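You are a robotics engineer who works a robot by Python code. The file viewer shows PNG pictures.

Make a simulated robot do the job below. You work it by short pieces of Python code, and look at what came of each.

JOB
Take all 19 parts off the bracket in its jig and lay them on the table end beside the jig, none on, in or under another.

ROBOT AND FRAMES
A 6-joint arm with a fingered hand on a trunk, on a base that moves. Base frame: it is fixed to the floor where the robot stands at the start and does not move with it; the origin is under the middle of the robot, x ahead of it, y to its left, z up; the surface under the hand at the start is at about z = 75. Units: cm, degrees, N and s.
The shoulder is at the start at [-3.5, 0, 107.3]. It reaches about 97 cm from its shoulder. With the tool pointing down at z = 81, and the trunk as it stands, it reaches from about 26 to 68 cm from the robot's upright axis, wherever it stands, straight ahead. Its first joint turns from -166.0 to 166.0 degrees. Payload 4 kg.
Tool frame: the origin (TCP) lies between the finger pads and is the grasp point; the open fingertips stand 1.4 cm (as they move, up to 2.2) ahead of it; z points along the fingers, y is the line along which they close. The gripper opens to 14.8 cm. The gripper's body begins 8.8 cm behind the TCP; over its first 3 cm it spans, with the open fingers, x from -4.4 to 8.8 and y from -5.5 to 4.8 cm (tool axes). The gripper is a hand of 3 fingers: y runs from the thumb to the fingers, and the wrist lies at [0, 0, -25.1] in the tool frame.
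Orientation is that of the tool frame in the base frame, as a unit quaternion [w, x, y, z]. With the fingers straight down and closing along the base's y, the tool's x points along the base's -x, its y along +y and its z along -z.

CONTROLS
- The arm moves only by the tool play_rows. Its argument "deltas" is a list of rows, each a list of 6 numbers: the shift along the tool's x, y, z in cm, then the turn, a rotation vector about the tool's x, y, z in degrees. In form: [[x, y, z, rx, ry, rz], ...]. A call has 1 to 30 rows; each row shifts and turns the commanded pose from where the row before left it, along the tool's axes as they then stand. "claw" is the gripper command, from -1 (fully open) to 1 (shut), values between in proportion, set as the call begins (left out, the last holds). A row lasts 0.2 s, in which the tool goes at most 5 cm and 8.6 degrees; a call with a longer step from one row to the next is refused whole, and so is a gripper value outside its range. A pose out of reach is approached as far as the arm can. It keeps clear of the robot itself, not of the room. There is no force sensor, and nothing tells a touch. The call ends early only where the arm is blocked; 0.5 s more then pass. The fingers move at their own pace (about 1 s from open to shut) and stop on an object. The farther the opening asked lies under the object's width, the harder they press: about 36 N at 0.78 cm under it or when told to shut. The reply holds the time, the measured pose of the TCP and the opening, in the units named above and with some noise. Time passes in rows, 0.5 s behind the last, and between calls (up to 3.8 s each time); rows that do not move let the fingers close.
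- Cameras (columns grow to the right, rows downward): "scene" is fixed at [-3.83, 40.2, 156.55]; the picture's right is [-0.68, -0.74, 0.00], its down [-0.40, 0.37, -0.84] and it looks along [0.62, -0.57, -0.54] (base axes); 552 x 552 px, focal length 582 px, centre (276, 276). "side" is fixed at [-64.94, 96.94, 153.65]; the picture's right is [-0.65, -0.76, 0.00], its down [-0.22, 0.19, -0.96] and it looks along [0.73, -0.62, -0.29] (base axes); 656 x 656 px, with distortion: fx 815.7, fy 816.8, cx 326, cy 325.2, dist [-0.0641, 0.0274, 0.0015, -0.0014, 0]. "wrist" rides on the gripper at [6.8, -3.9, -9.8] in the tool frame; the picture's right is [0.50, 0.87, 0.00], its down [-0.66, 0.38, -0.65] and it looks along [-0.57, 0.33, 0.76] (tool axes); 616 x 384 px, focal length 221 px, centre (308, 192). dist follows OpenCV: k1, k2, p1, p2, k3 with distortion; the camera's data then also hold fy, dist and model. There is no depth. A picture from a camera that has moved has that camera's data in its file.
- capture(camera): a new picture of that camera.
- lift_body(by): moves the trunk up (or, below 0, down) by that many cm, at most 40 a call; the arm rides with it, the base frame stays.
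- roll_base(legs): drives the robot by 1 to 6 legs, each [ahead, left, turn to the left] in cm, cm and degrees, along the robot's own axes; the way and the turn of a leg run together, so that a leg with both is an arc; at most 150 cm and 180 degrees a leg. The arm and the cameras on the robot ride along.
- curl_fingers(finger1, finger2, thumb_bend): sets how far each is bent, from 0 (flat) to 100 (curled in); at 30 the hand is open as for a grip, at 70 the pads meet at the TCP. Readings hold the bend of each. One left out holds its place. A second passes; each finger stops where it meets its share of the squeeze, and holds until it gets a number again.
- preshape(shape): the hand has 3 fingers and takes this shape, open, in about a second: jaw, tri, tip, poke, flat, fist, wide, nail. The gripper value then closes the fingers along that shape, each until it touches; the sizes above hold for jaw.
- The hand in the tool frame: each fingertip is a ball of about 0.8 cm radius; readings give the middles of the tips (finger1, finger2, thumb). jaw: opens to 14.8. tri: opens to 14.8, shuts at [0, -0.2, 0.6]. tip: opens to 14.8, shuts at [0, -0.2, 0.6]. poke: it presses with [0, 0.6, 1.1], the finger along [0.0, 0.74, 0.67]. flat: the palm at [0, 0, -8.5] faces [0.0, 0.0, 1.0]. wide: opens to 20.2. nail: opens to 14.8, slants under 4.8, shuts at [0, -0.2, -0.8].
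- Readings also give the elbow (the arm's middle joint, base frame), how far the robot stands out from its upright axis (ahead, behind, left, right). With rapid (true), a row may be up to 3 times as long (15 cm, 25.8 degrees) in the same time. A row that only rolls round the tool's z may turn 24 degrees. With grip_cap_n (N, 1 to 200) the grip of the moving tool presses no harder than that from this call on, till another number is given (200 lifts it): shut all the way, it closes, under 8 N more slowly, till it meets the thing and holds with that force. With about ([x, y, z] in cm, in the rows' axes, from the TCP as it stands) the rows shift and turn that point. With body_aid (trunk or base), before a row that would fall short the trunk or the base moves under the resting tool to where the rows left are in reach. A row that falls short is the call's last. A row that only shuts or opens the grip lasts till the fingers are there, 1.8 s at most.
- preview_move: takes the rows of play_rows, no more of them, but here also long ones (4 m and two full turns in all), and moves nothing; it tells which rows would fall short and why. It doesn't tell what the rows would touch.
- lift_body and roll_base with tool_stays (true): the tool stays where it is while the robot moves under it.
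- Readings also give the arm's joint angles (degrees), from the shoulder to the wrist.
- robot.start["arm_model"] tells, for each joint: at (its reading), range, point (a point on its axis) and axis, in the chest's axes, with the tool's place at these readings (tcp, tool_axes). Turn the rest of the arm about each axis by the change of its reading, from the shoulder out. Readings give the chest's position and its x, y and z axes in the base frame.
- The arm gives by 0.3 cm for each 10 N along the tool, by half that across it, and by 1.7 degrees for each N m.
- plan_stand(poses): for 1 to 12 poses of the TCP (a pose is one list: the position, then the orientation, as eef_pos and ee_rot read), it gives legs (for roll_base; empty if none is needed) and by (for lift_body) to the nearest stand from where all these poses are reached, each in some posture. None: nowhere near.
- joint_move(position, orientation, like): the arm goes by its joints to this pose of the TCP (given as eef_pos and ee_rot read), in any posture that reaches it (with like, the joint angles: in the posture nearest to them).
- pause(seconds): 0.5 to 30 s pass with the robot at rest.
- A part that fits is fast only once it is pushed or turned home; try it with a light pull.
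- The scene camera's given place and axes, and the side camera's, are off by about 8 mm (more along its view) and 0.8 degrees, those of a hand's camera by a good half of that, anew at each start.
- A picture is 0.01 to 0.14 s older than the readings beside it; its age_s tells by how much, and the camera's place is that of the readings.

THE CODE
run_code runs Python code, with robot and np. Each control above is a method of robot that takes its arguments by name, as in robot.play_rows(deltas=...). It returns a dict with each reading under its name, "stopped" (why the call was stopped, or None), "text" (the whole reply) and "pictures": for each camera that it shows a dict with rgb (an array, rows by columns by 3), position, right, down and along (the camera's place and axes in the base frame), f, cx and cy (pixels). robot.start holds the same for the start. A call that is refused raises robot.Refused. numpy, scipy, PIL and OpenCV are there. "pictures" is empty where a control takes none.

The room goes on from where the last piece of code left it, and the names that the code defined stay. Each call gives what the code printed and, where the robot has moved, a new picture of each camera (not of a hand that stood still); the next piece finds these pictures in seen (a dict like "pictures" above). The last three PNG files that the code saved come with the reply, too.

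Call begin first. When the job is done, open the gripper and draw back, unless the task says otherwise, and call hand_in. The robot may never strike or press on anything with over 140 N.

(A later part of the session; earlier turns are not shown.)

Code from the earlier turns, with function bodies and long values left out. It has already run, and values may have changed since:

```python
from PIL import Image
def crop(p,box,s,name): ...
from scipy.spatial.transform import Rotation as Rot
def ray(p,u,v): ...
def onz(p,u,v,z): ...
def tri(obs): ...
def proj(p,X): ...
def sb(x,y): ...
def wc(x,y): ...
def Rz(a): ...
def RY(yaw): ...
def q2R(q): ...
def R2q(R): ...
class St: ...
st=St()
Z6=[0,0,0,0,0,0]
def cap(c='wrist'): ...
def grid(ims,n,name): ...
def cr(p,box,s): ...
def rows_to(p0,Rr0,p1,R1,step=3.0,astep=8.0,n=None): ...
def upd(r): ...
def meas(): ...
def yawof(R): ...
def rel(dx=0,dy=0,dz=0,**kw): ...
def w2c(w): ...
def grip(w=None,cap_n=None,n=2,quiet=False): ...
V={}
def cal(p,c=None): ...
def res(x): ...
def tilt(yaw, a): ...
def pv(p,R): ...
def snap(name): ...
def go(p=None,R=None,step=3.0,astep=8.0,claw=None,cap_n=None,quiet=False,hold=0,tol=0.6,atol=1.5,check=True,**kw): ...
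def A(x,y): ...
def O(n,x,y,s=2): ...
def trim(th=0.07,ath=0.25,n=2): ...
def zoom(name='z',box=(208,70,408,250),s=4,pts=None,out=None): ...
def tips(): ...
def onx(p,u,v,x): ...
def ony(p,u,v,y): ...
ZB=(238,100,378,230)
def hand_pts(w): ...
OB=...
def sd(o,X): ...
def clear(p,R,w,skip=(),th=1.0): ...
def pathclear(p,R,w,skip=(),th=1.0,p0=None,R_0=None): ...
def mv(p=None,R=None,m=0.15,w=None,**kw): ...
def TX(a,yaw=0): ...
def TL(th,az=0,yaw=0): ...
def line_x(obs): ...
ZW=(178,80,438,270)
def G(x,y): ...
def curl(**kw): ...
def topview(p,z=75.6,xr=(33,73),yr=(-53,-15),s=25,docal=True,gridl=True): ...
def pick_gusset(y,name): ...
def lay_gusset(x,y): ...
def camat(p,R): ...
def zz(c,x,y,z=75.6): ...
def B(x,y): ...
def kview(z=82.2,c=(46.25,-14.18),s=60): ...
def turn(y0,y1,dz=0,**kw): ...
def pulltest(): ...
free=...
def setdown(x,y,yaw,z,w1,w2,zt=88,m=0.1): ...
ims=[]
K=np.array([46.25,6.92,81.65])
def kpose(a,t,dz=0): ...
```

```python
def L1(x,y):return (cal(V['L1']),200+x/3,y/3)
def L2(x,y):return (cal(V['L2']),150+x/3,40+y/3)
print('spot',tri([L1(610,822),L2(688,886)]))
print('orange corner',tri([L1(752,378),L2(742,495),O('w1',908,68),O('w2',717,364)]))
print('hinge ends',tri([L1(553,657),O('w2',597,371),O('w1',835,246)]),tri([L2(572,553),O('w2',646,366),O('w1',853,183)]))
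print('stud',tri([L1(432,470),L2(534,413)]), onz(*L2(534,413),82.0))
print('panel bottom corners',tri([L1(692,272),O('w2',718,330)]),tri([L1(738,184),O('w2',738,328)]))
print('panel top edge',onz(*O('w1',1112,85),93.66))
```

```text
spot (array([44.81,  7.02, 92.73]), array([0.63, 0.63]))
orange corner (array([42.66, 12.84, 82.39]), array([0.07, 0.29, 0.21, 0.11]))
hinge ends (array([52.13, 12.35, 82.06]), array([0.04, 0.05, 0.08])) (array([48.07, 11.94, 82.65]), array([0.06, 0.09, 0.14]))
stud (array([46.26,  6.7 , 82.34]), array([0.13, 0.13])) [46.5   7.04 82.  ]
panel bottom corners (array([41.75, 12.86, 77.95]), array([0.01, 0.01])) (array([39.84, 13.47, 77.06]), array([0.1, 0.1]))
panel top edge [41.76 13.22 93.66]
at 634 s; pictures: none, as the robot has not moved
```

```python
K=np.array([46.27,6.92,81.68])
p_,R_=kpose(0,8)
mv([46.25,5,86],0);mv(p_+[0,0,3],R_);trim();mv(p_,step=0.6,m=0.05);trim()
a=zoom(box=ZB)
st.skip=('knobL',)
kz=0.0;ktot=0
def kv2(): return kview(z=82.3+kz,c=(46.27,6.92),s=45)
ims=[]
def stroke(show=False):
    global kz,ktot
    mv(*kpose(-20,8,kz),quiet=True,w=5.1) if show else go(*kpose(-20,8,kz),quiet=True)
    r=grip(None,cap_n=15,n=4,quiet=not show)
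    assert 3.0<r['gripper_width']<4.0,r['text']
    if show: ims.append(kv2())
    kz+=0.017
    go(*kpose(20,8,kz),astep=6,atol=4,quiet=not show);ktot+=40
    if show: ims.append(kv2());print(st.r['fingertips'])
stroke(True);grip(5.0,n=3);ims.append(kv2())
stroke(True);grip(5.0,n=3);ims.append(kv2())
grid(ims,3,'a.png');Image.fromarray(a).save('b.png')
```

```text
at [46.14  4.91 86.05] err [-0.11 -0.09  0.05] rot [ 0.23 -0.11  0.11] w 4.94 j [-1.2, 39.4, -83.6]
at [46.19  6.65 85.43] err [-0.08 -0.19  0.16] rot [0.15 0.32 0.37] w 4.94 j [12.0, 38.7, -95.8]
trim [ 0.02  0.   -0.03] [ 0.26 -0.36  0.2 ]
  near {'knobL': (0.13, 'f2'), 'strapL': (0.3, 'th')}
at [46.14  6.99 82.33] err [-0.13  0.15  0.06] rot [ 0.26 -0.36  0.2 ] w 4.94 j [13.4, 34.2, -97.4]
trim [0.13 0.14 0.03] [-0.09 -0.13  0.22]
  near {'strapL': (0.29, 'th'), 'welder': (0.41, 'f1')}
grip 3.35 [[1.96, 1.09, 0.65], [-1.98, 1.24, 0.63], [0.04, -2.52, 0.61]] [46.38, 6.97, 82.31]
at [46.35  6.94 82.31] err [0.05 0.1  0.02] rot [-0.31 -0.06 -0.15] w 3.37 j [10.7, 38.7, -114.2]
[[1.99, 1.17, 0.63], [-1.98, 1.24, 0.63], [-0.05, -2.49, 0.57]]
grip 5.02 [[2.95, 1.72, 0.57], [-2.97, 1.67, 0.56], [0.0, -3.29, 0.57]] [46.35, 6.94, 82.32]
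  near {'welder': (0.41, 'f1'), 'strapL': (0.31, 'th')}
grip 3.61 [[1.98, 1.2, 0.64], [-1.99, 1.21, 0.59], [-0.07, -2.58, 0.53]] [46.4, 7.02, 82.4]
at [46.38  7.04 82.4 ] err [0.08 0.2  0.09] rot [-0.51 -0.22 -0.04] w 3.56 j [10.5, 38.8, -114.1]
[[2.07, 1.23, 0.59], [-1.9, 1.19, 0.5], [-0.07, -2.58, 0.53]]
grip 5.06 [[2.75, 1.75, 0.56], [-2.8, 1.65, 0.63], [0.07, -3.35, 0.57]] [46.39, 7.03, 82.4]
at 651 s; pictures: scene, wrist, side, a.png, b.png
```

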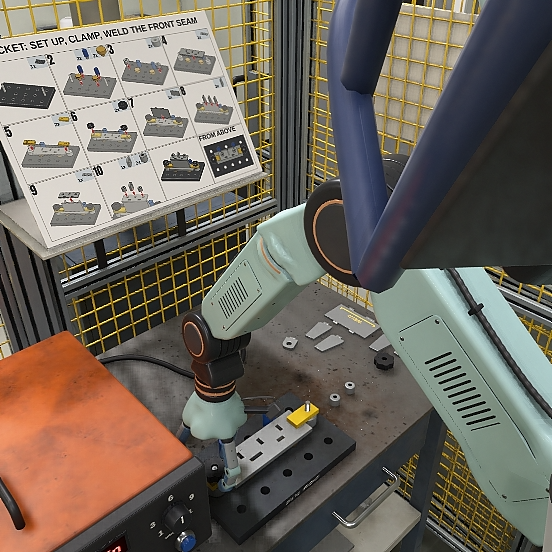

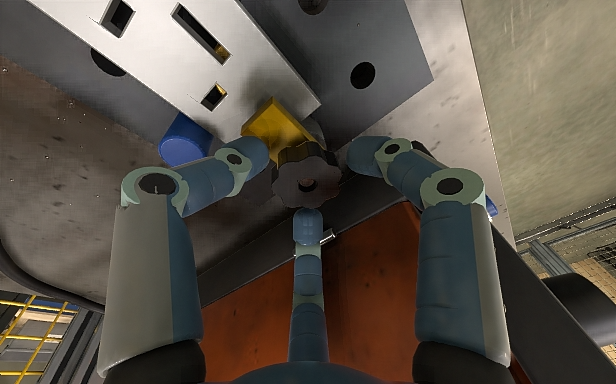

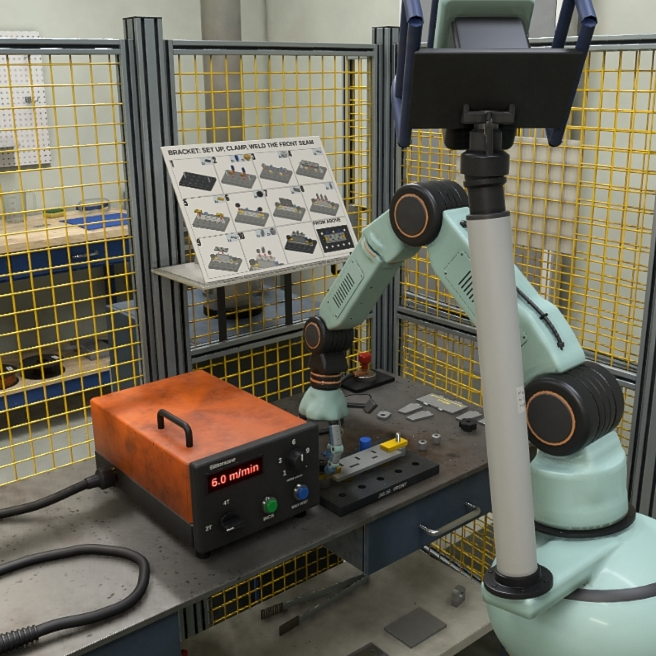

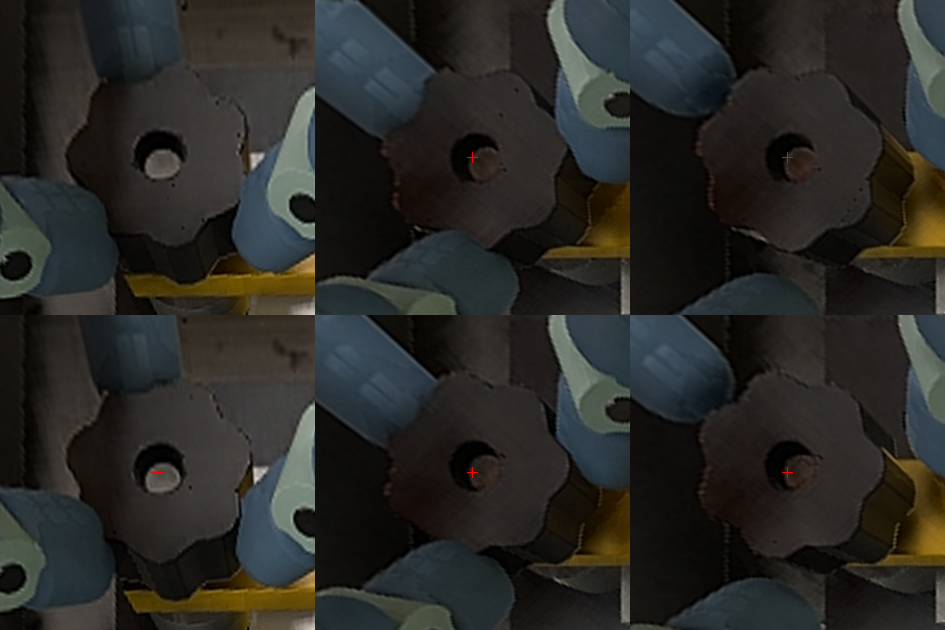

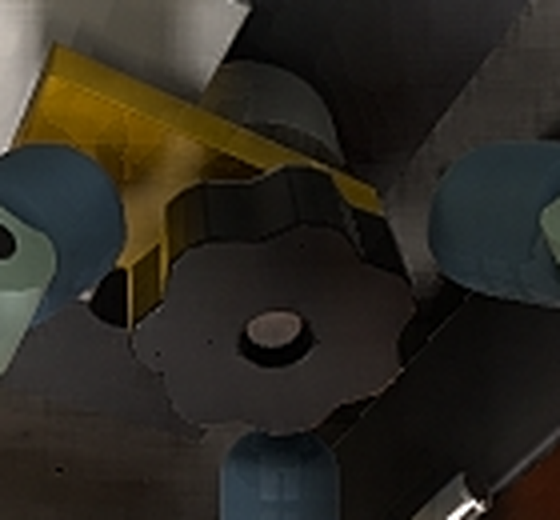

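```python
def bright(im,g=2.2): return np.clip(im.astype(float)*g,0,255).astype(np.uint8)
ims2=[]
for i in range(12):
    stroke()
    if i%3==2: ims2.append(bright(zoom(box=(258,130,358,220),s=4)));print(ktot,meas()[0],st.p,st.r['fingertips'])
    grip(5.0,n=3,quiet=True)
grid(ims2,4,'a.png')
```

```text
200 [46.5   6.98 82.32] [46.3   6.84 82.36] [[2.11, 1.11, 0.65], [-1.95, 1.18, 0.52], [0.03, -2.54, 0.51]]
320 [46.53  6.91 82.27] [46.3   6.84 82.41] [[2.06, 1.17, 0.6], [-2.03, 1.13, 0.53], [-0.1, -2.51, 0.53]]
440 [46.45  7.01 82.32] [46.3   6.84 82.46] [[2.18, 1.28, 0.54], [-1.96, 1.16, 0.53], [0.03, -2.42, 0.51]]
560 [46.59  6.86 82.34] [46.3   6.84 82.51] [[2.16, 1.41, 0.55], [-1.86, 1.06, 0.5], [-0.03, -2.42, 0.45]]
at 725 s; pictures: scene, wrist, side, a.png
```

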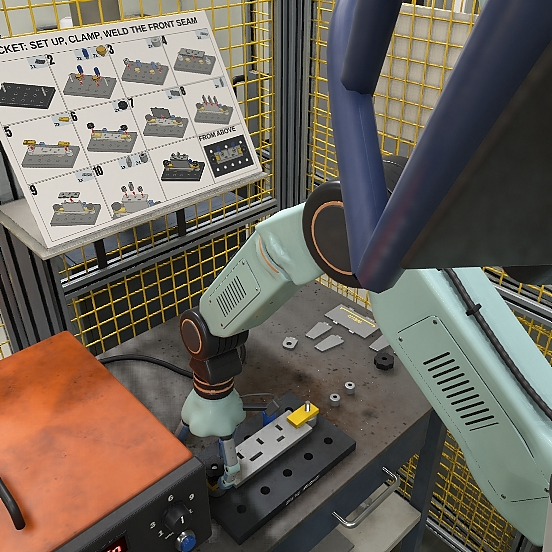

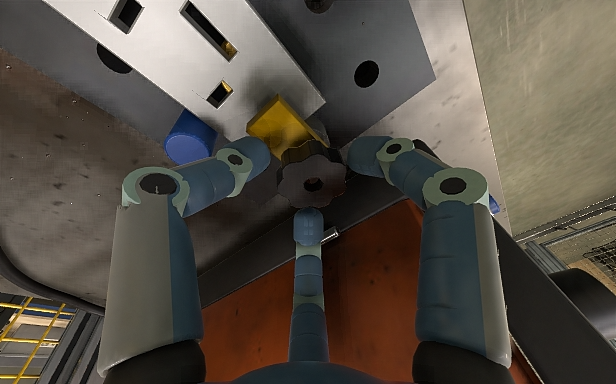

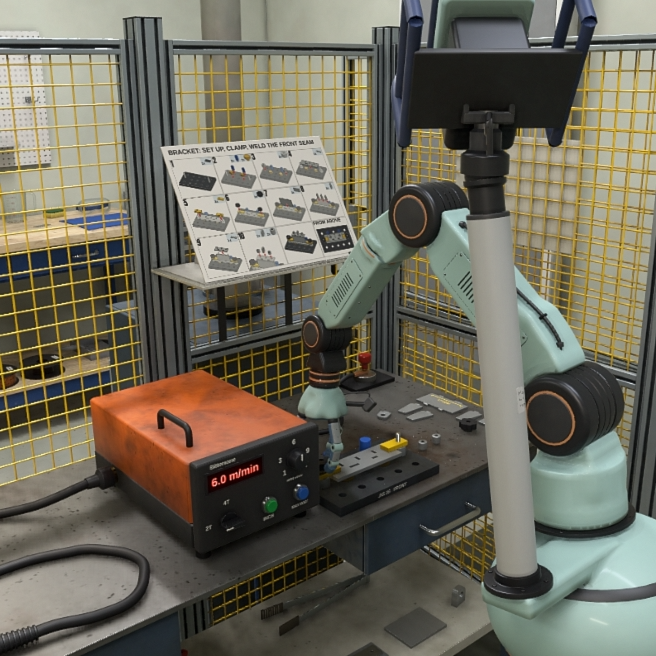

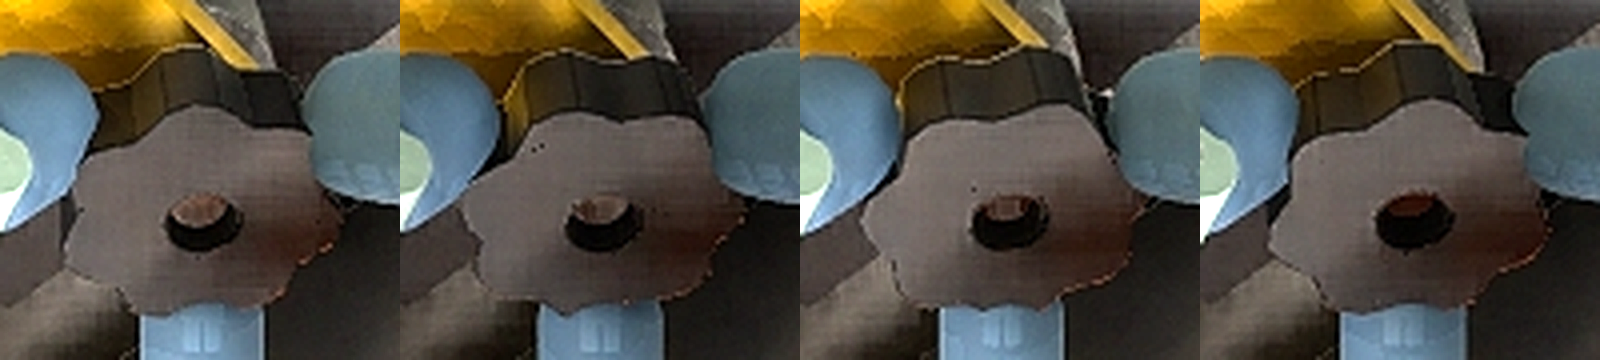

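```python
ims2=[]
for i in range(13):
    if i%3==0:
        go(*kpose(0,8,kz),quiet=True);trim()
    stroke()
    if i%3==0: ims2.append(bright(zoom(box=(258,130,358,220),s=4)));print(ktot,meas()[0],st.p,st.r['fingertips'])
    if i==12: free=pulltest()
    if i<12 or not free: grip(5.0,n=3,quiet=True)
grid(ims2,5,'a.png')
```

```text
trim [ 0.06 -0.05 -0.08] [-0.09 -0.13  0.22]
600 [46.31  6.8  82.39] [46.3   6.84 82.53] [[2.02, 1.08, 0.47], [-2.14, 1.19, 0.54], [0.01, -2.54, 0.46]]
trim [ 0.01 -0.04  0.08] [-0.09  0.14 -0.33]
720 [46.3   6.77 82.58] [46.3   6.84 82.58] [[2.0, 1.34, 0.46], [-2.12, 1.26, 0.64], [-0.02, -2.47, 0.45]]
trim [ 0.14 -0.14  0.03] [ 0.26 -0.11 -0.01]
840 [46.32  6.72 82.62] [46.3   6.84 82.63] [[2.07, 1.28, 0.48], [-2.11, 1.23, 0.62], [-0.03, -2.45, 0.53]]
trim [ 0.04 -0.02 -0.02] [-0.09 -0.11 -0.01]
960 [46.31  6.75 82.71] [46.3   6.84 82.68] [[2.09, 1.37, 0.61], [-2.06, 1.16, 0.59], [-0.01, -2.35, 0.54]]
trim [ 0.08 -0.13  0.05] [-0.32  0.1   0.24]
1080 [46.32  6.72 82.61] [46.3   6.84 82.73] [[1.97, 1.29, 0.49], [-2.24, 1.25, 0.62], [0.03, -2.28, 0.58]]
held 0.16
at 817 s; pictures: scene, wrist, side, a.png
```

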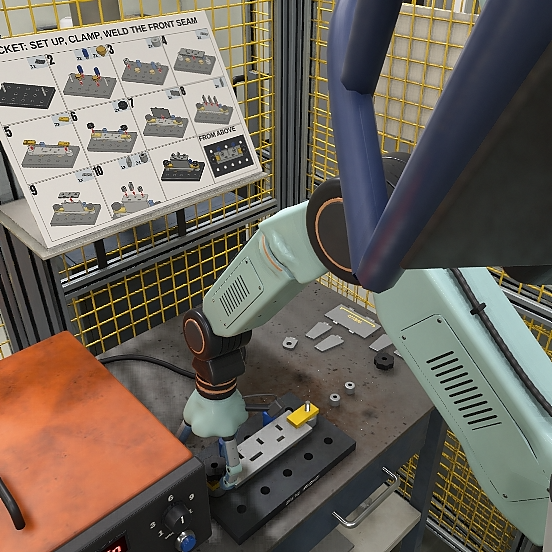

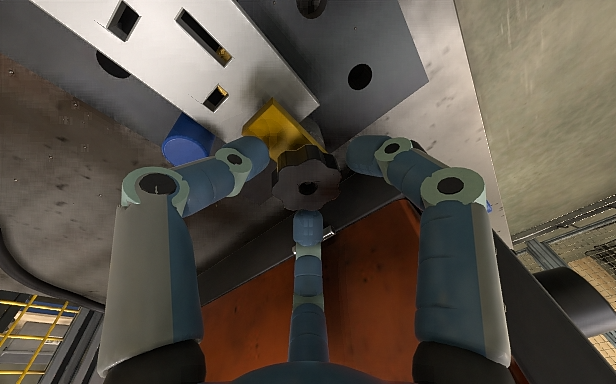

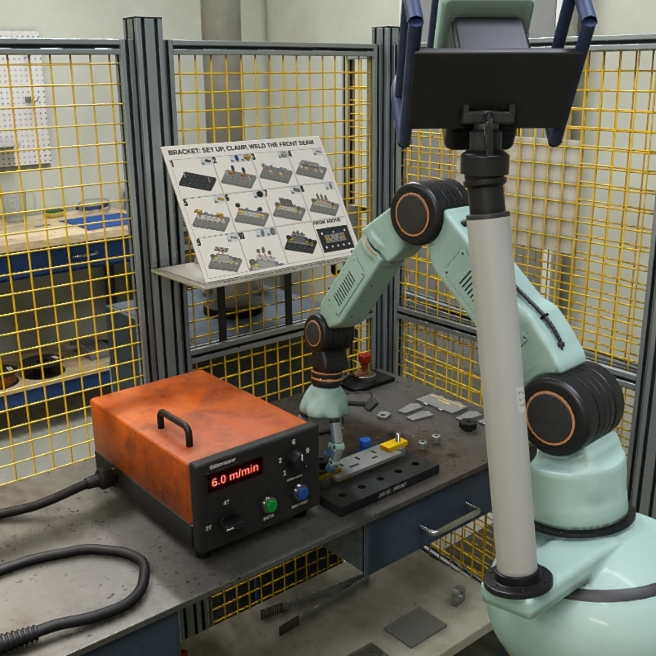

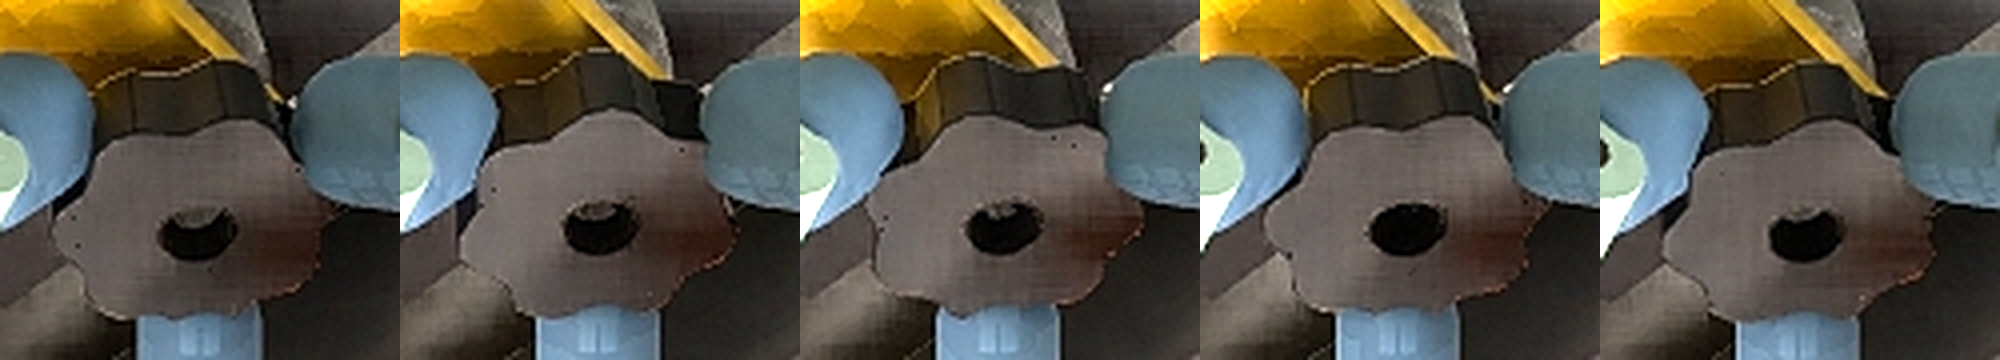

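```python
ims2=[];free=False
for i in range(12):
    if i%2==0:
        go(*kpose(0,8,kz),quiet=True);trim()
    stroke()
    if i%2==1:
        go(*kpose(20,8,kz),quiet=True,atol=4)
        free=pulltest();ims2.append(bright(zoom(box=(258,130,358,220),s=4)));print(ktot,meas()[0],st.p,st.r['fingertips'])
    if free: break
    grip(5.0,n=3,quiet=True)
grid(ims2,3,'a.png')
```

```text
trim [ 0.09 -0.15  0.02] [ 0.38 -0.11 -0.12]
follows 0.730000000000004
1160 [46.38  6.74 83.48] [46.3   6.84 83.52] [[2.14, 1.25, 0.65], [-2.05, 1.2, 0.56], [-0.02, -2.41, 0.53]]
at 831 s; pictures: scene, wrist, side, a.png
```

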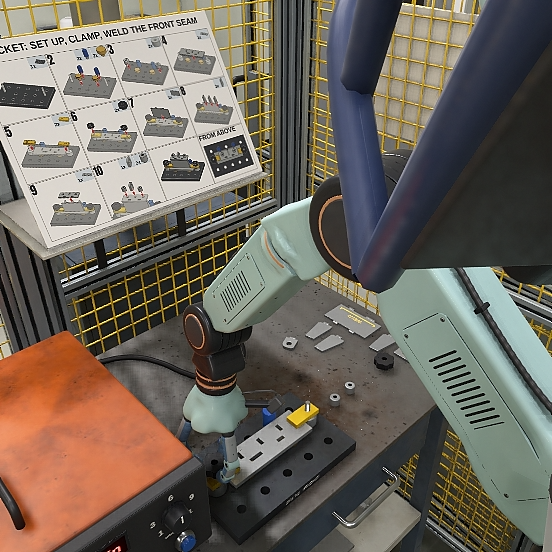

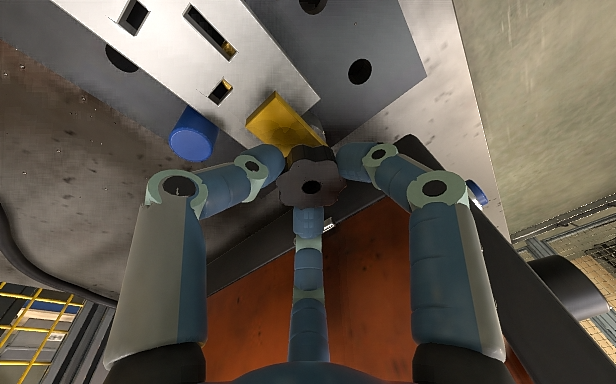

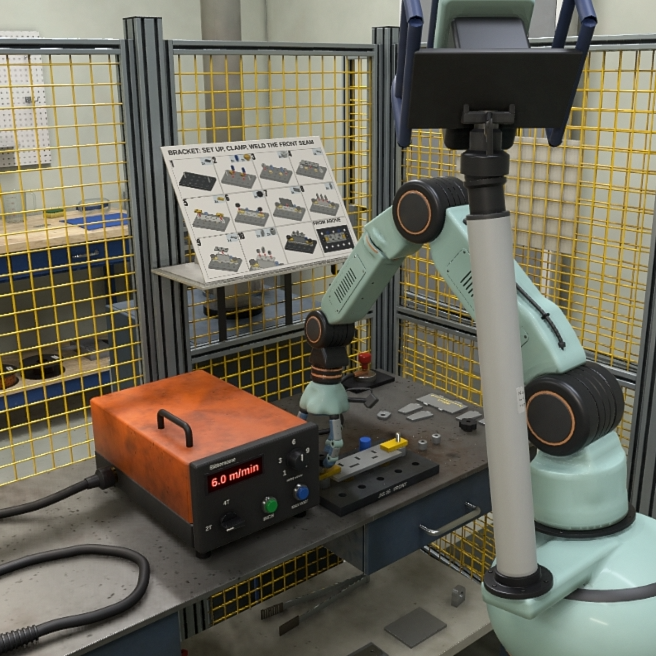

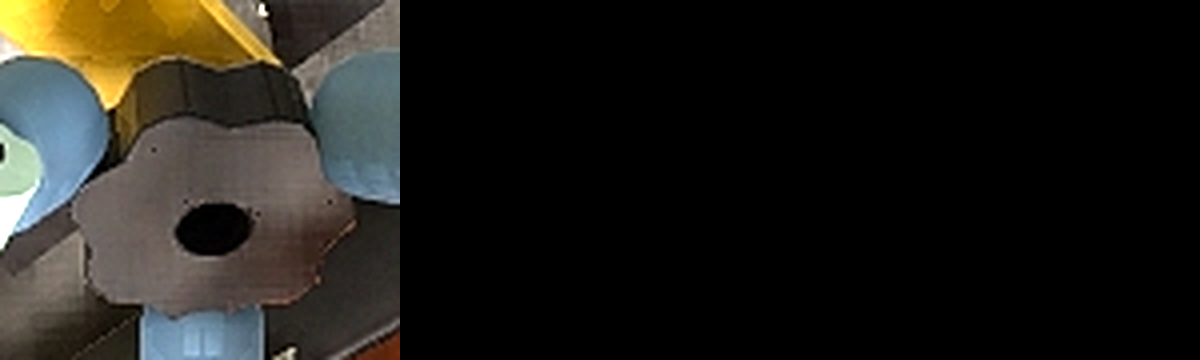

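```python
rel(dz=0.6,step=0.2);rel(dz=0.8,step=0.25);rel(dz=1.8,step=0.5)
del OB['knobL'];st.skip=()
def KR(a): return Rz(a)@Rot.from_euler('x',8,degrees=True).as_matrix()@RY(0)
mv([46.3,3,88],KR(10),step=1.5)
a=zoom(box=ZB,out='b.png')
def best(p,w,Rf=RY,rng=range(-200,30,10),skip=('table',)):
    out=[]
    for y in rng:
        c=clear(p,Rf(y),w,skip,th=3);out.append((min([v[0] for v in c.values()]+[3]),y))
    return sorted(out,reverse=True)[:6]
print(best([47.2,-32.3,77.2],4.7,KR))
print(best([47.6,-32.2,77.2],4.7,KR))
```

```text
at [46.42  6.64 84.17] err [ 0.12 -0.2   0.05] rot [ 0.05 -0.12 -0.05] w 3.44 j [10.8, 40.8, -114.4]
at [46.38  6.75 84.9 ] err [ 0.08 -0.09 -0.02] rot [ 0.03  0.   -0.15] w 3.44 j [10.6, 41.7, -114.1]
at [46.55  6.76 86.65] err [ 0.25 -0.08 -0.07] rot [ 0.03  0.   -0.15] w 3.44 j [10.2, 43.9, -113.4]
at [46.53  2.9  87.9 ] err [ 0.23 -0.1  -0.1 ] rot [-0.04 -0.26  0.22] w 3.44 j [11.7, 44.1, -109.5]
[(0.43, -80), (0.4, -40), (0.16, -200), (0.15, -150), (0.13, -90), (0.05, -70)]
[(0.59, -80), (0.41, -90), (0.39, -200), (0.15, -40), (0.14, -70), (0.05, -150)]
at 835 s; pictures: scene, wrist, side, b.png
```

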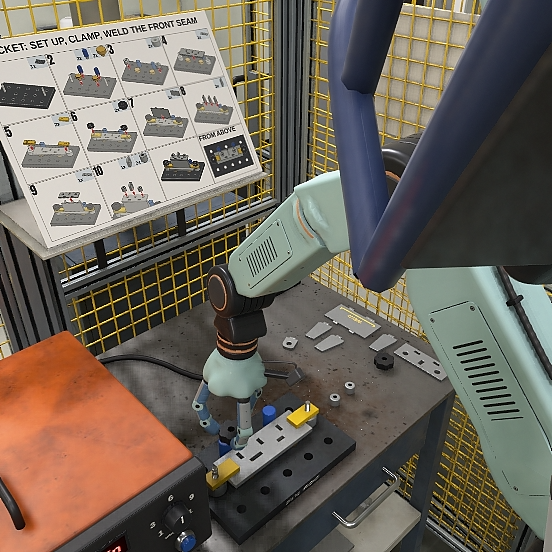

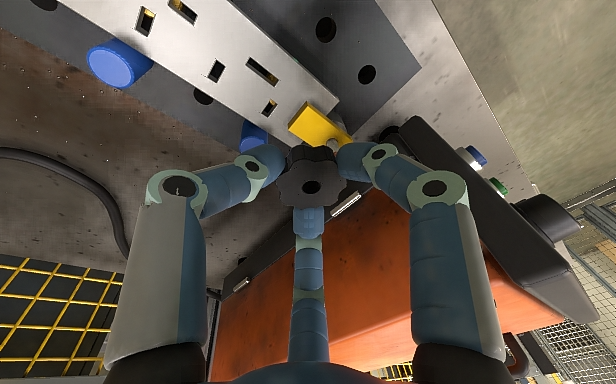

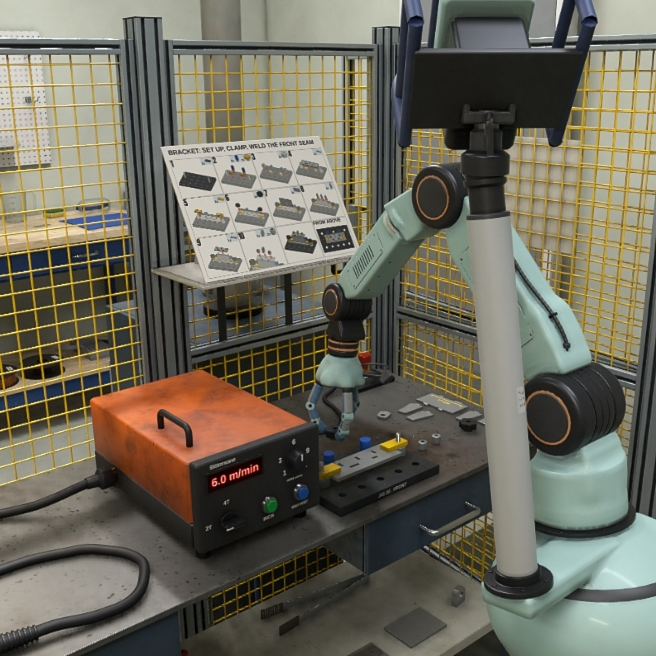

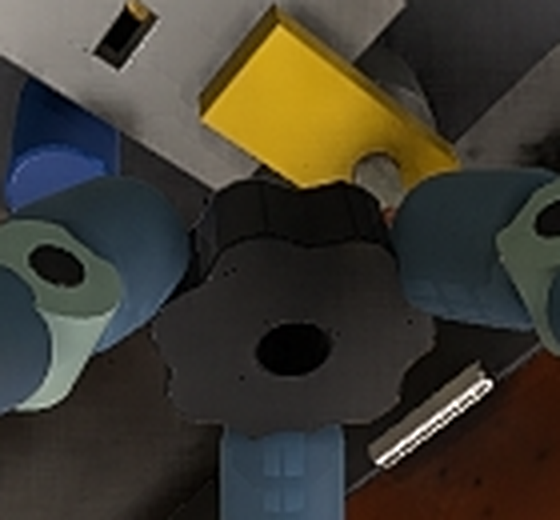

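```python
mv([47,-12,88],KR(-30))
setdown(47.6,-32.2,KR(-80),77.22,4.1,4.8)
OB['knob2P']=('c',[47.6,-32.2],2.25,75,77.2)
```

```text
at [ 47.06 -12.15  88.  ] err [ 0.06 -0.15  0.  ] rot [0.1  0.1  0.04] w 3.46 j [16.3, 42.4, -89.7]
at [ 47.69 -32.46  87.95] err [ 0.09 -0.26 -0.05] rot [-0.04 -0.15  0.  ] w 3.49 j [15.8, 46.2, -55.4]
at [ 47.75 -32.22  79.63] err [ 0.15 -0.02 -0.09] rot [-0.04 -0.14  0.08] w 3.37 j [18.2, 38.1, -58.1]
at [ 47.78 -32.31  77.7 ] err [ 0.18 -0.11 -0.12] rot [-0.04 -0.14  0.08] w 3.39 j [18.9, 36.3, -58.8]
trim [-0.09 -0.03  0.16] [0.41 0.22 0.11]
  near {'table': (0.43, 'th'), 'boss2': (0.84, 'f1')}
at [ 47.42 -32.24  77.27] err [-0.18 -0.04  0.05] rot [0.41 0.22 0.11] w 3.4 j [19.1, 36.4, -59.0]
grip 3.93 [[2.41, 1.47, 0.57], [-2.38, 1.47, 0.61], [0.0, -2.71, 0.59]] [47.42, -32.24, 77.28]
grip 4.81 [[2.72, 1.55, 0.53], [-2.75, 1.51, 0.59], [0.0, -3.27, 0.54]] [47.42, -32.24, 77.29]
  near {'boss2': (0.87, 'f1')}
at [ 47.39 -32.22  80.31] err [-0.21 -0.02  0.09] rot [0.41 0.22 0.11] w 4.81 j [18.0, 38.9, -58.0]
at [ 47.54 -32.3   88.04] err [-0.06 -0.1   0.04] rot [ 0.27  0.21 -0.13] w 4.81 j [15.7, 46.8, -55.4]
at 847 s; pictures: scene, wrist, side, a.png
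```

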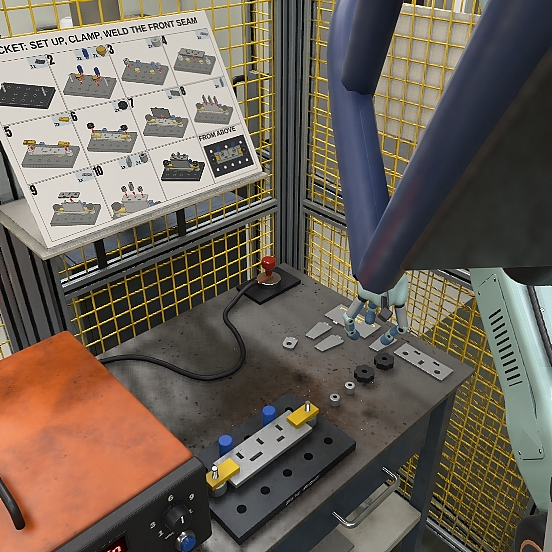

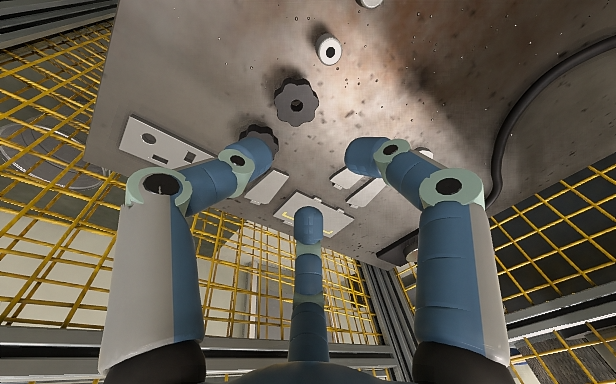

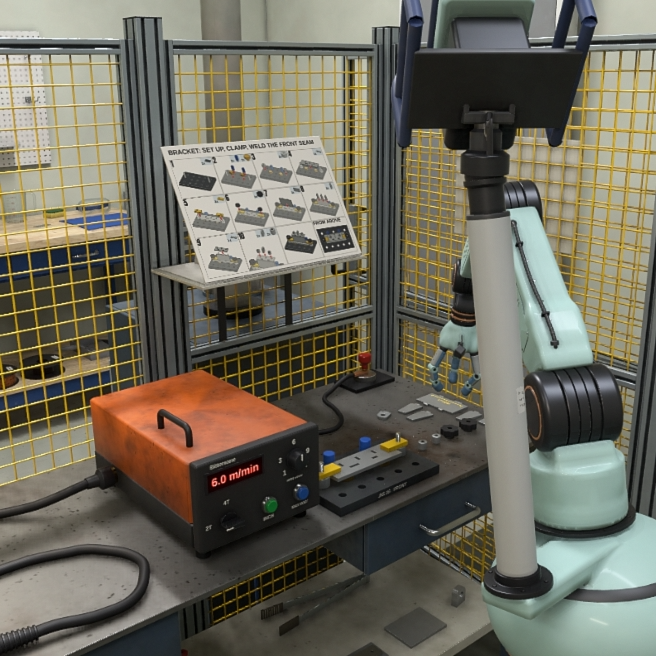

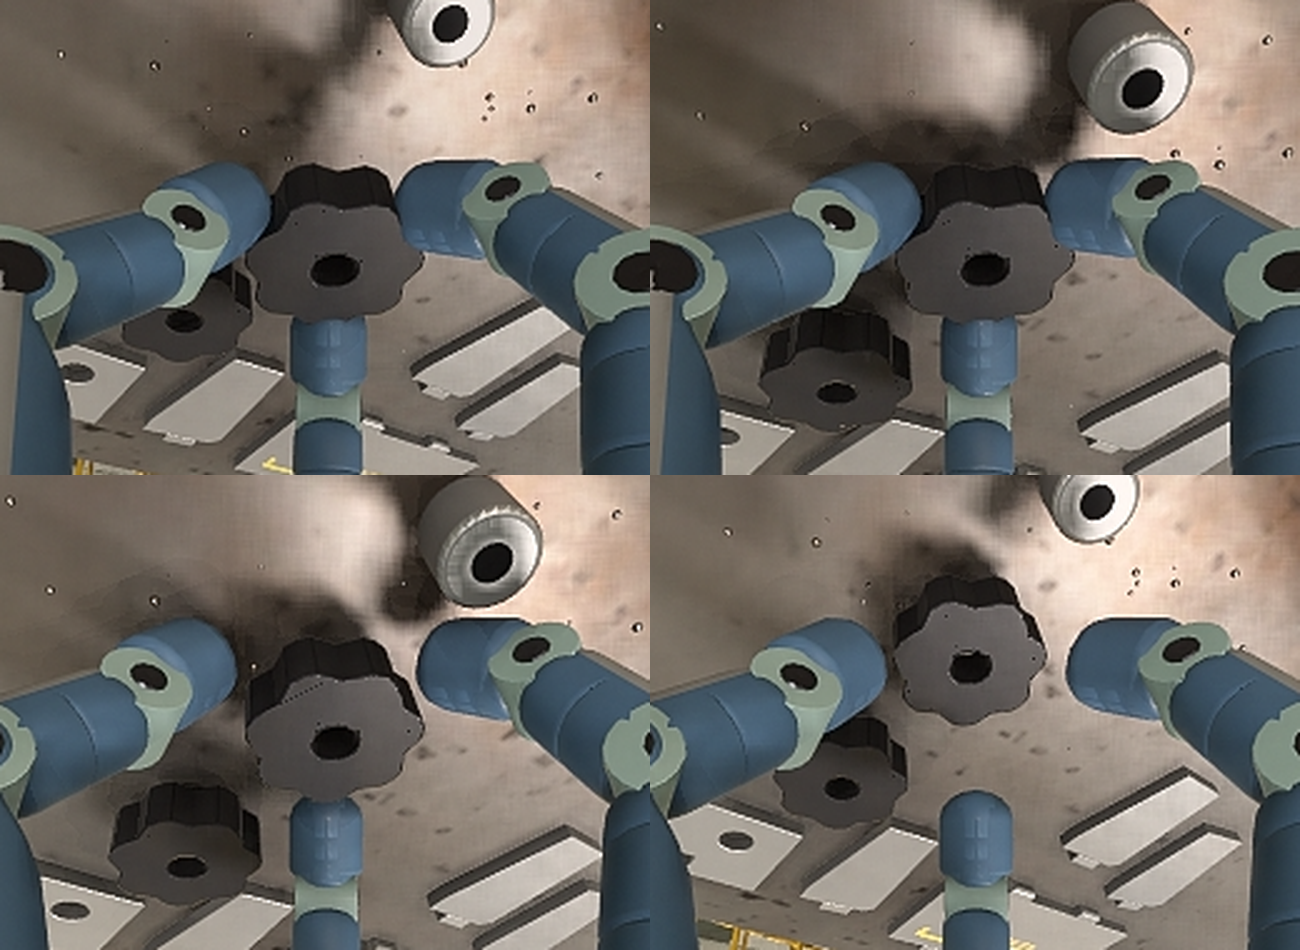

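```python
mv([48,-20,90],-30);grip(10,n=4)
mv([49,-13,87],-30,hold=2);p=snap('s1');a=topview(p,z=80.15,xr=(42,51),yr=(-18,-8),s=70)
mv([49,2,88],-30,hold=2);p=snap('s2');b=topview(p,z=80.15,xr=(42,51),yr=(1,11),s=70)
grid([b,a],2,'a.png')
```

```text
at [ 47.85 -20.09  90.06] err [-0.15 -0.09  0.06] rot [0.31 0.27 0.09] w 4.81 j [5.0, 50.7, -85.1]
grip 9.8 [[5.04, 2.86, 0.54], [-5.01, 2.85, 0.59], [0.01, -5.68, 0.59]] [47.86, -20.08, 90.06]
at [ 48.85 -13.03  87.04] err [-0.15 -0.03  0.04] rot [ 0.28  0.16 -0.02] w 9.81 j [3.6, 45.6, -76.6]
at [49.1   1.84 88.16] err [ 0.1  -0.16  0.16] rot [ 0.28  0.16 -0.02] w 9.81 j [-0.2, 45.1, -57.7]
at 853 s; pictures: scene, wrist, side, a.png
```

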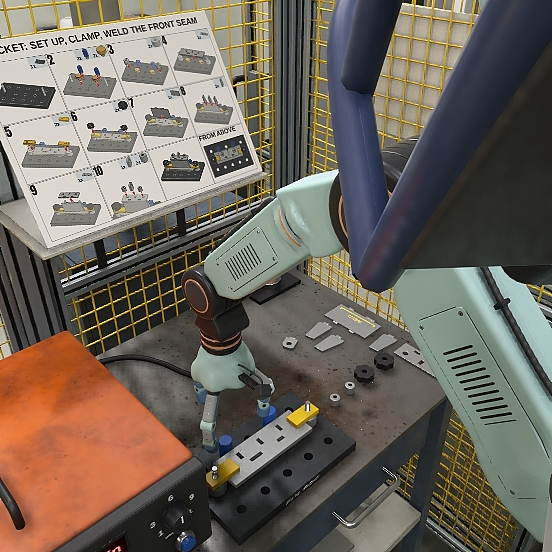

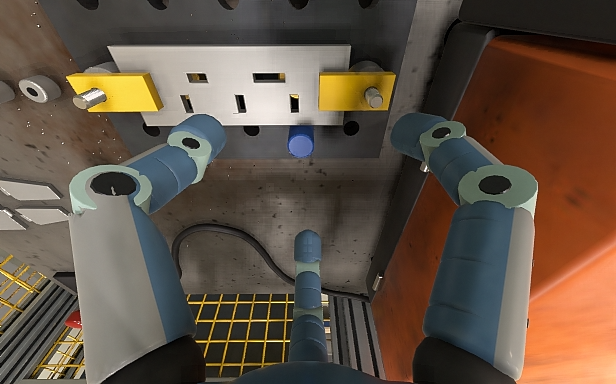

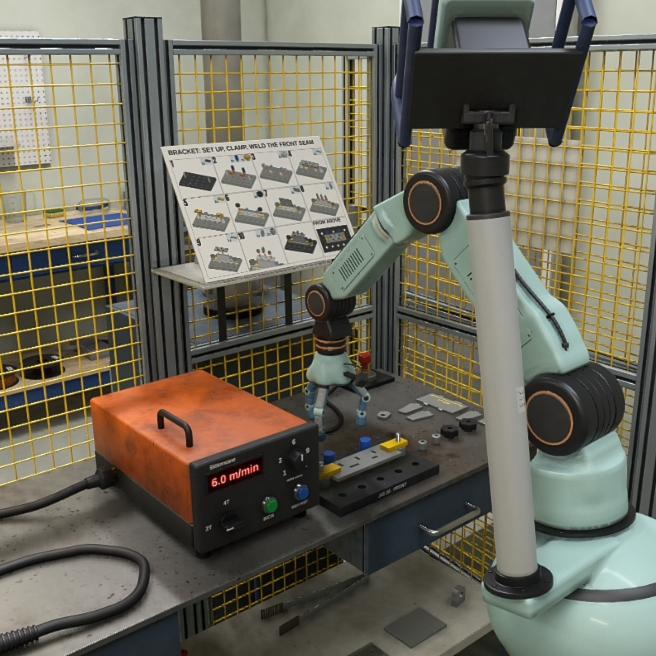

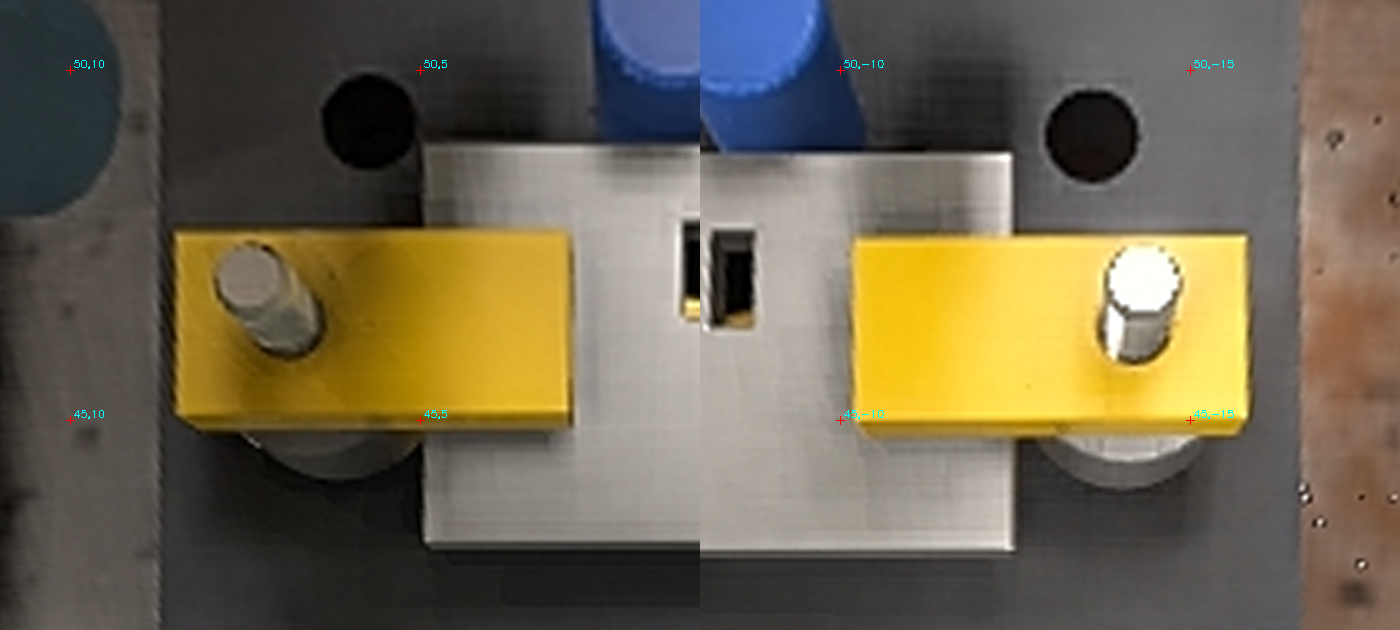

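```python
OB['strapR']=('b',[45.0,-15.85,79.1],[47.6,-10.2,80.15]);OB['strapL']=('b',[45.05,2.85,79.1],[47.65,8.5,80.15])
mv([47,-8,88],-60);grip(4.4,n=4);mv([46.28,-11.85,86],-180);mv([46.28,-11.85,83.5]);trim()
a=zoom(box=ZW,s=3,pts=[[45,-15.85,80.15],[47.6,-15.85,80.15],[45,-10.2,80.15],[47.6,-10.2,80.15]])
mv([46.28,-11.85,80.38],step=0.6,m=-0.1);trim()
grip(None,cap_n=8,n=6);b=zoom(box=ZW,s=3)
rel(dz=0.6,step=0.2);c=zoom(box=ZW,s=3);print(st.r['fingertips'])
rel(dz=1.2,step=0.3);d=zoom(box=ZW,s=3);print(st.r['fingertips'])
grid([a,b,c,d],2,'a.png')
```

```text
at [46.89 -7.9  88.22] err [-0.11  0.1   0.22] rot [ 0.41  0.03 -0.16] w 9.81 j [3.1, 43.7, -41.4]
grip 4.35 [[2.58, 1.55, 0.58], [-2.6, 1.46, 0.63], [-0.02, -2.97, 0.59]] [46.94, -7.89, 88.22]
at [ 46.22 -11.83  86.21] err [-0.06  0.02  0.21] rot [ 0.46  0.   -0.34] w 4.35 j [4.3, 41.3, 73.4]
at [ 46.02 -11.91  83.6 ] err [-0.26 -0.06  0.1 ] rot [ 0.46  0.11 -0.34] w 4.38 j [4.4, 38.5, 73.1]
trim [-0.08  0.08  0.02] [-0.23  0.11  0.23]
  near {'strapR': (0.47, 'f1'), 'base': (0.01, 'th'), 'spR': (0.6, 'f2')}
at [ 46.14 -11.88  80.58] err [-0.14 -0.03  0.2 ] rot [-0.11  0.23  0.23] w 4.34 j [3.6, 34.7, 73.6]
trim [0.04 0.06 0.09] [ 0.   -0.23 -0.11]
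grip 2.72 [[1.92, 1.1, 0.53], [-1.78, 1.11, 0.63], [-0.01, -2.04, 0.59]] [46.36, -11.84, 80.47]
at [ 46.39 -11.84  80.78] err [ 0.11  0.01 -0.2 ] rot [-0.23 -0.11 -0.23] w 2.58 j [3.6, 34.6, 74.1]
[[1.84, 0.95, 0.58], [-1.82, 0.95, 0.59], [0.03, -2.08, 0.55]]
at [ 46.39 -11.69  81.9 ] err [ 0.11  0.16 -0.28] rot [-0.23 -0.11 -0.23] w 2.58 j [3.6, 35.8, 74.0]
[[1.84, 0.95, 0.58], [-1.82, 0.95, 0.59], [0.06, -2.06, 0.63]]
at 868 s; pictures: scene, wrist, side, a.png
```

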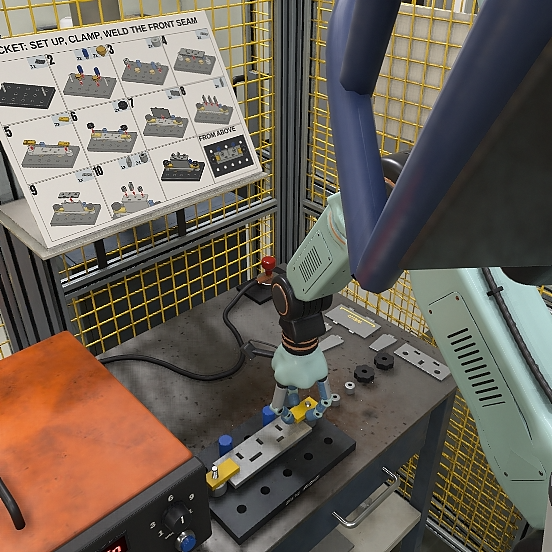

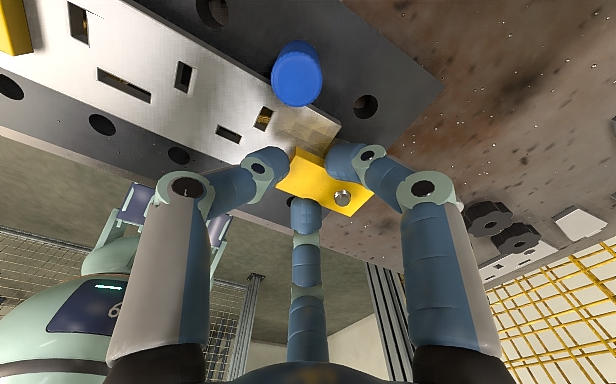

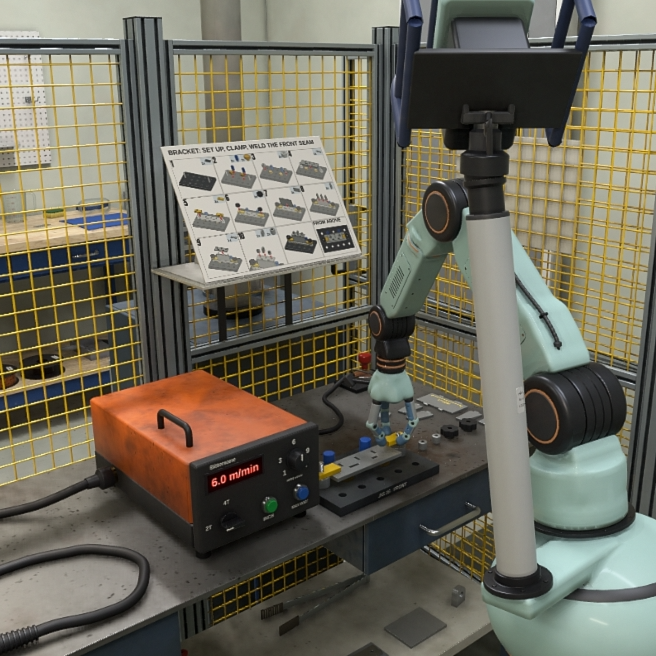

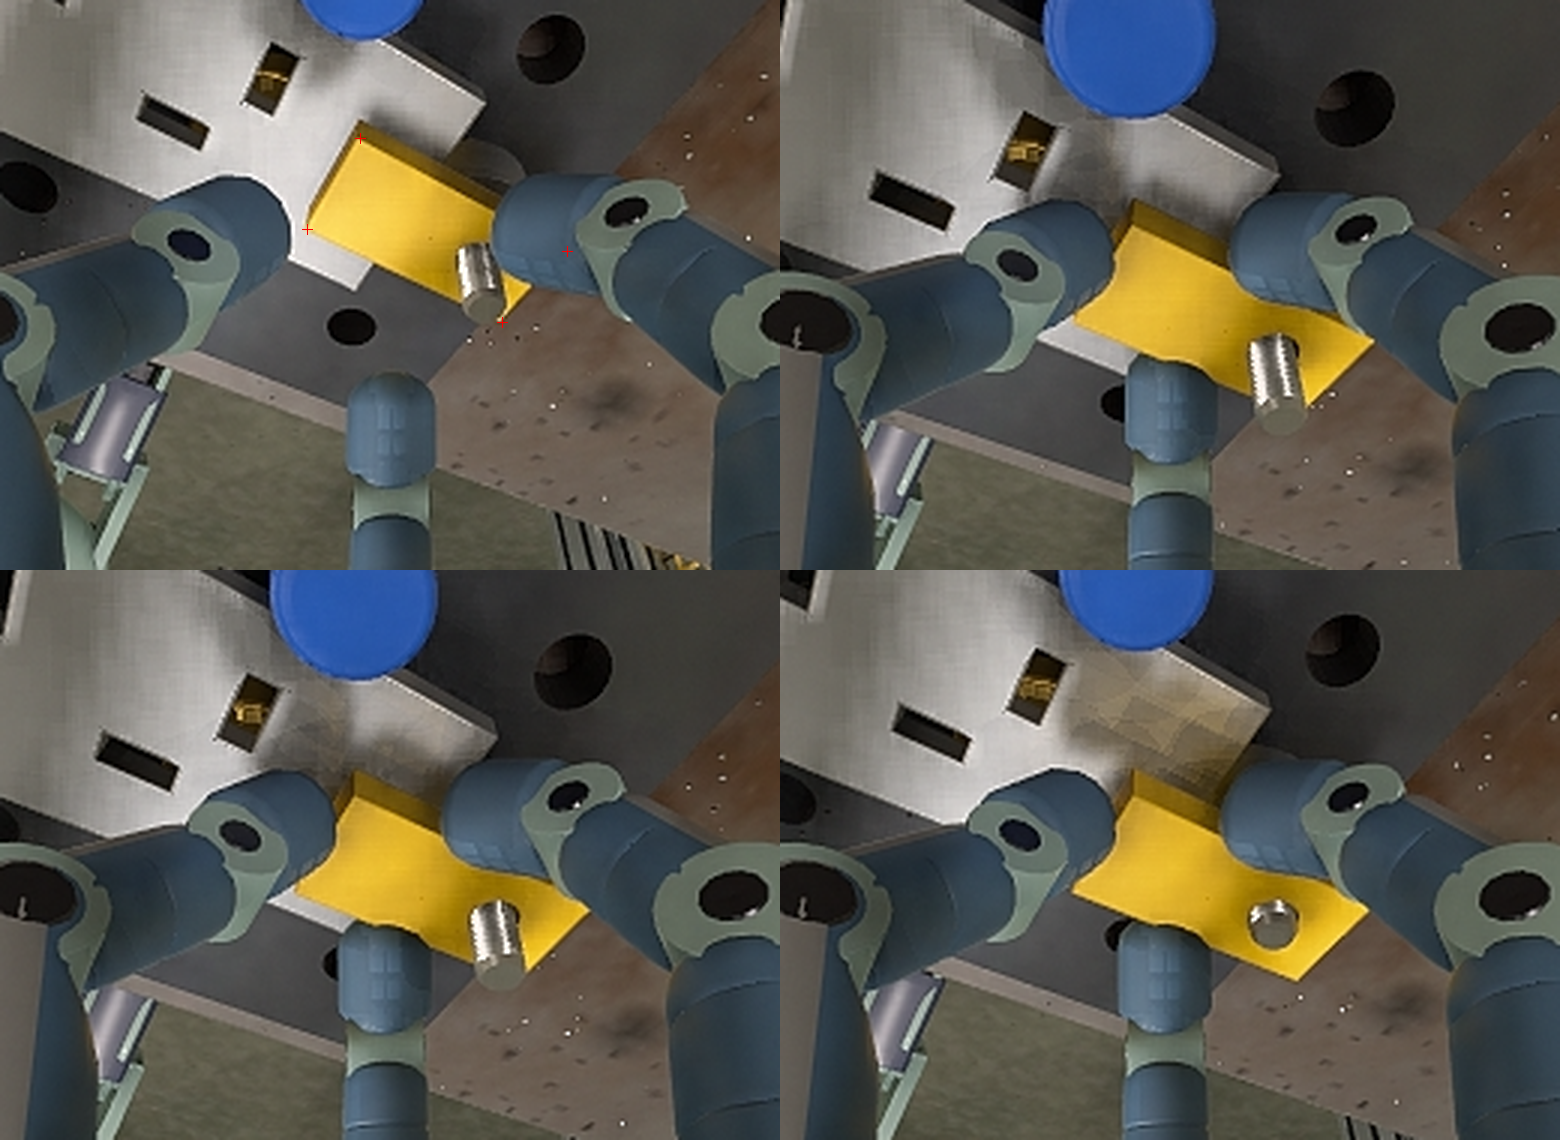

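```python
rel(dz=1.5,step=0.3);rel(dz=1.8,step=0.6)
del OB['strapR']
assert st.r['gripper_width']>2.3
mv([52,-21,85],step=2.5)
setdown(61.0,-22.7,-180,76.42,3.4,4.2,zt=81.5,m=-0.15)
OB['strap1P']=('b',[59.6,-26.85,75],[62.4,-21.0,76.05])
mv([54,-20,85])
```

```text
at [ 46.29 -11.79  83.44] err [ 0.01  0.06 -0.24] rot [-0.11 -0.11 -0.23] w 2.64 j [3.6, 37.5, 74.0]
at [ 46.26 -11.73  85.34] err [-0.02  0.12 -0.14] rot [-0.23 -0.23 -0.23] w 2.65 j [3.2, 39.7, 74.2]
at [ 52.04 -21.02  84.74] err [ 0.04 -0.02 -0.26] rot [-0.11 -0.   -0.23] w 2.51 j [4.4, 49.8, 66.5]
at [ 60.86 -22.63  81.45] err [-0.14  0.07 -0.05] rot [-0.23 -0.   -0.23] w 2.58 j [3.4, 62.9, 69.3]
at [ 61.03 -22.88  78.67] err [ 0.03 -0.18 -0.25] rot [-0.23 -0.11 -0.23] w 2.58 j [3.5, 60.9, 69.3]
  near {'table': (0.55, 'f1')}
at [ 60.83 -22.76  76.96] err [-0.17 -0.06 -0.06] rot [-0.23 -0.11 -0.23] w 2.6 j [3.5, 59.4, 69.3]
trim [ 0.07 -0.08  0.01] [-0.11 -0.11  0.23]
  near {'table': (-0.05, 'f1')}
at [ 61.08 -22.76  76.54] err [ 0.08 -0.06  0.12] rot [-0.23 -0.11  0.23] w 2.6 j [3.5, 59.3, 68.9]
grip 3.42 [[2.17, 1.21, 0.63], [-2.06, 1.27, 0.6], [-0.05, -2.42, 0.49]] [61.07, -22.73, 76.51]
grip 4.41 [[2.47, 1.41, 0.56], [-2.7, 1.62, 0.58], [0.07, -2.86, 0.52]] [61.05, -22.76, 76.54]
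  near {'table': (0.7, 'f1')}
at [ 60.94 -22.72  79.42] err [-0.06 -0.02  0.  ] rot [-0.    0.11 -0.  ] w 4.3 j [3.6, 61.6, 69.1]
at [ 61.   -22.5   81.68] err [0.   0.2  0.18] rot [-0.11 -0.   -0.  ] w 4.3 j [3.6, 63.1, 69.0]
at [ 54.   -20.12  85.09] err [ 0.   -0.12  0.09] rot [-0.11 -0.11 -0.  ] w 4.3 j [4.0, 51.9, 68.2]
at 882 s; pictures: scene, wrist, side, a.png
```

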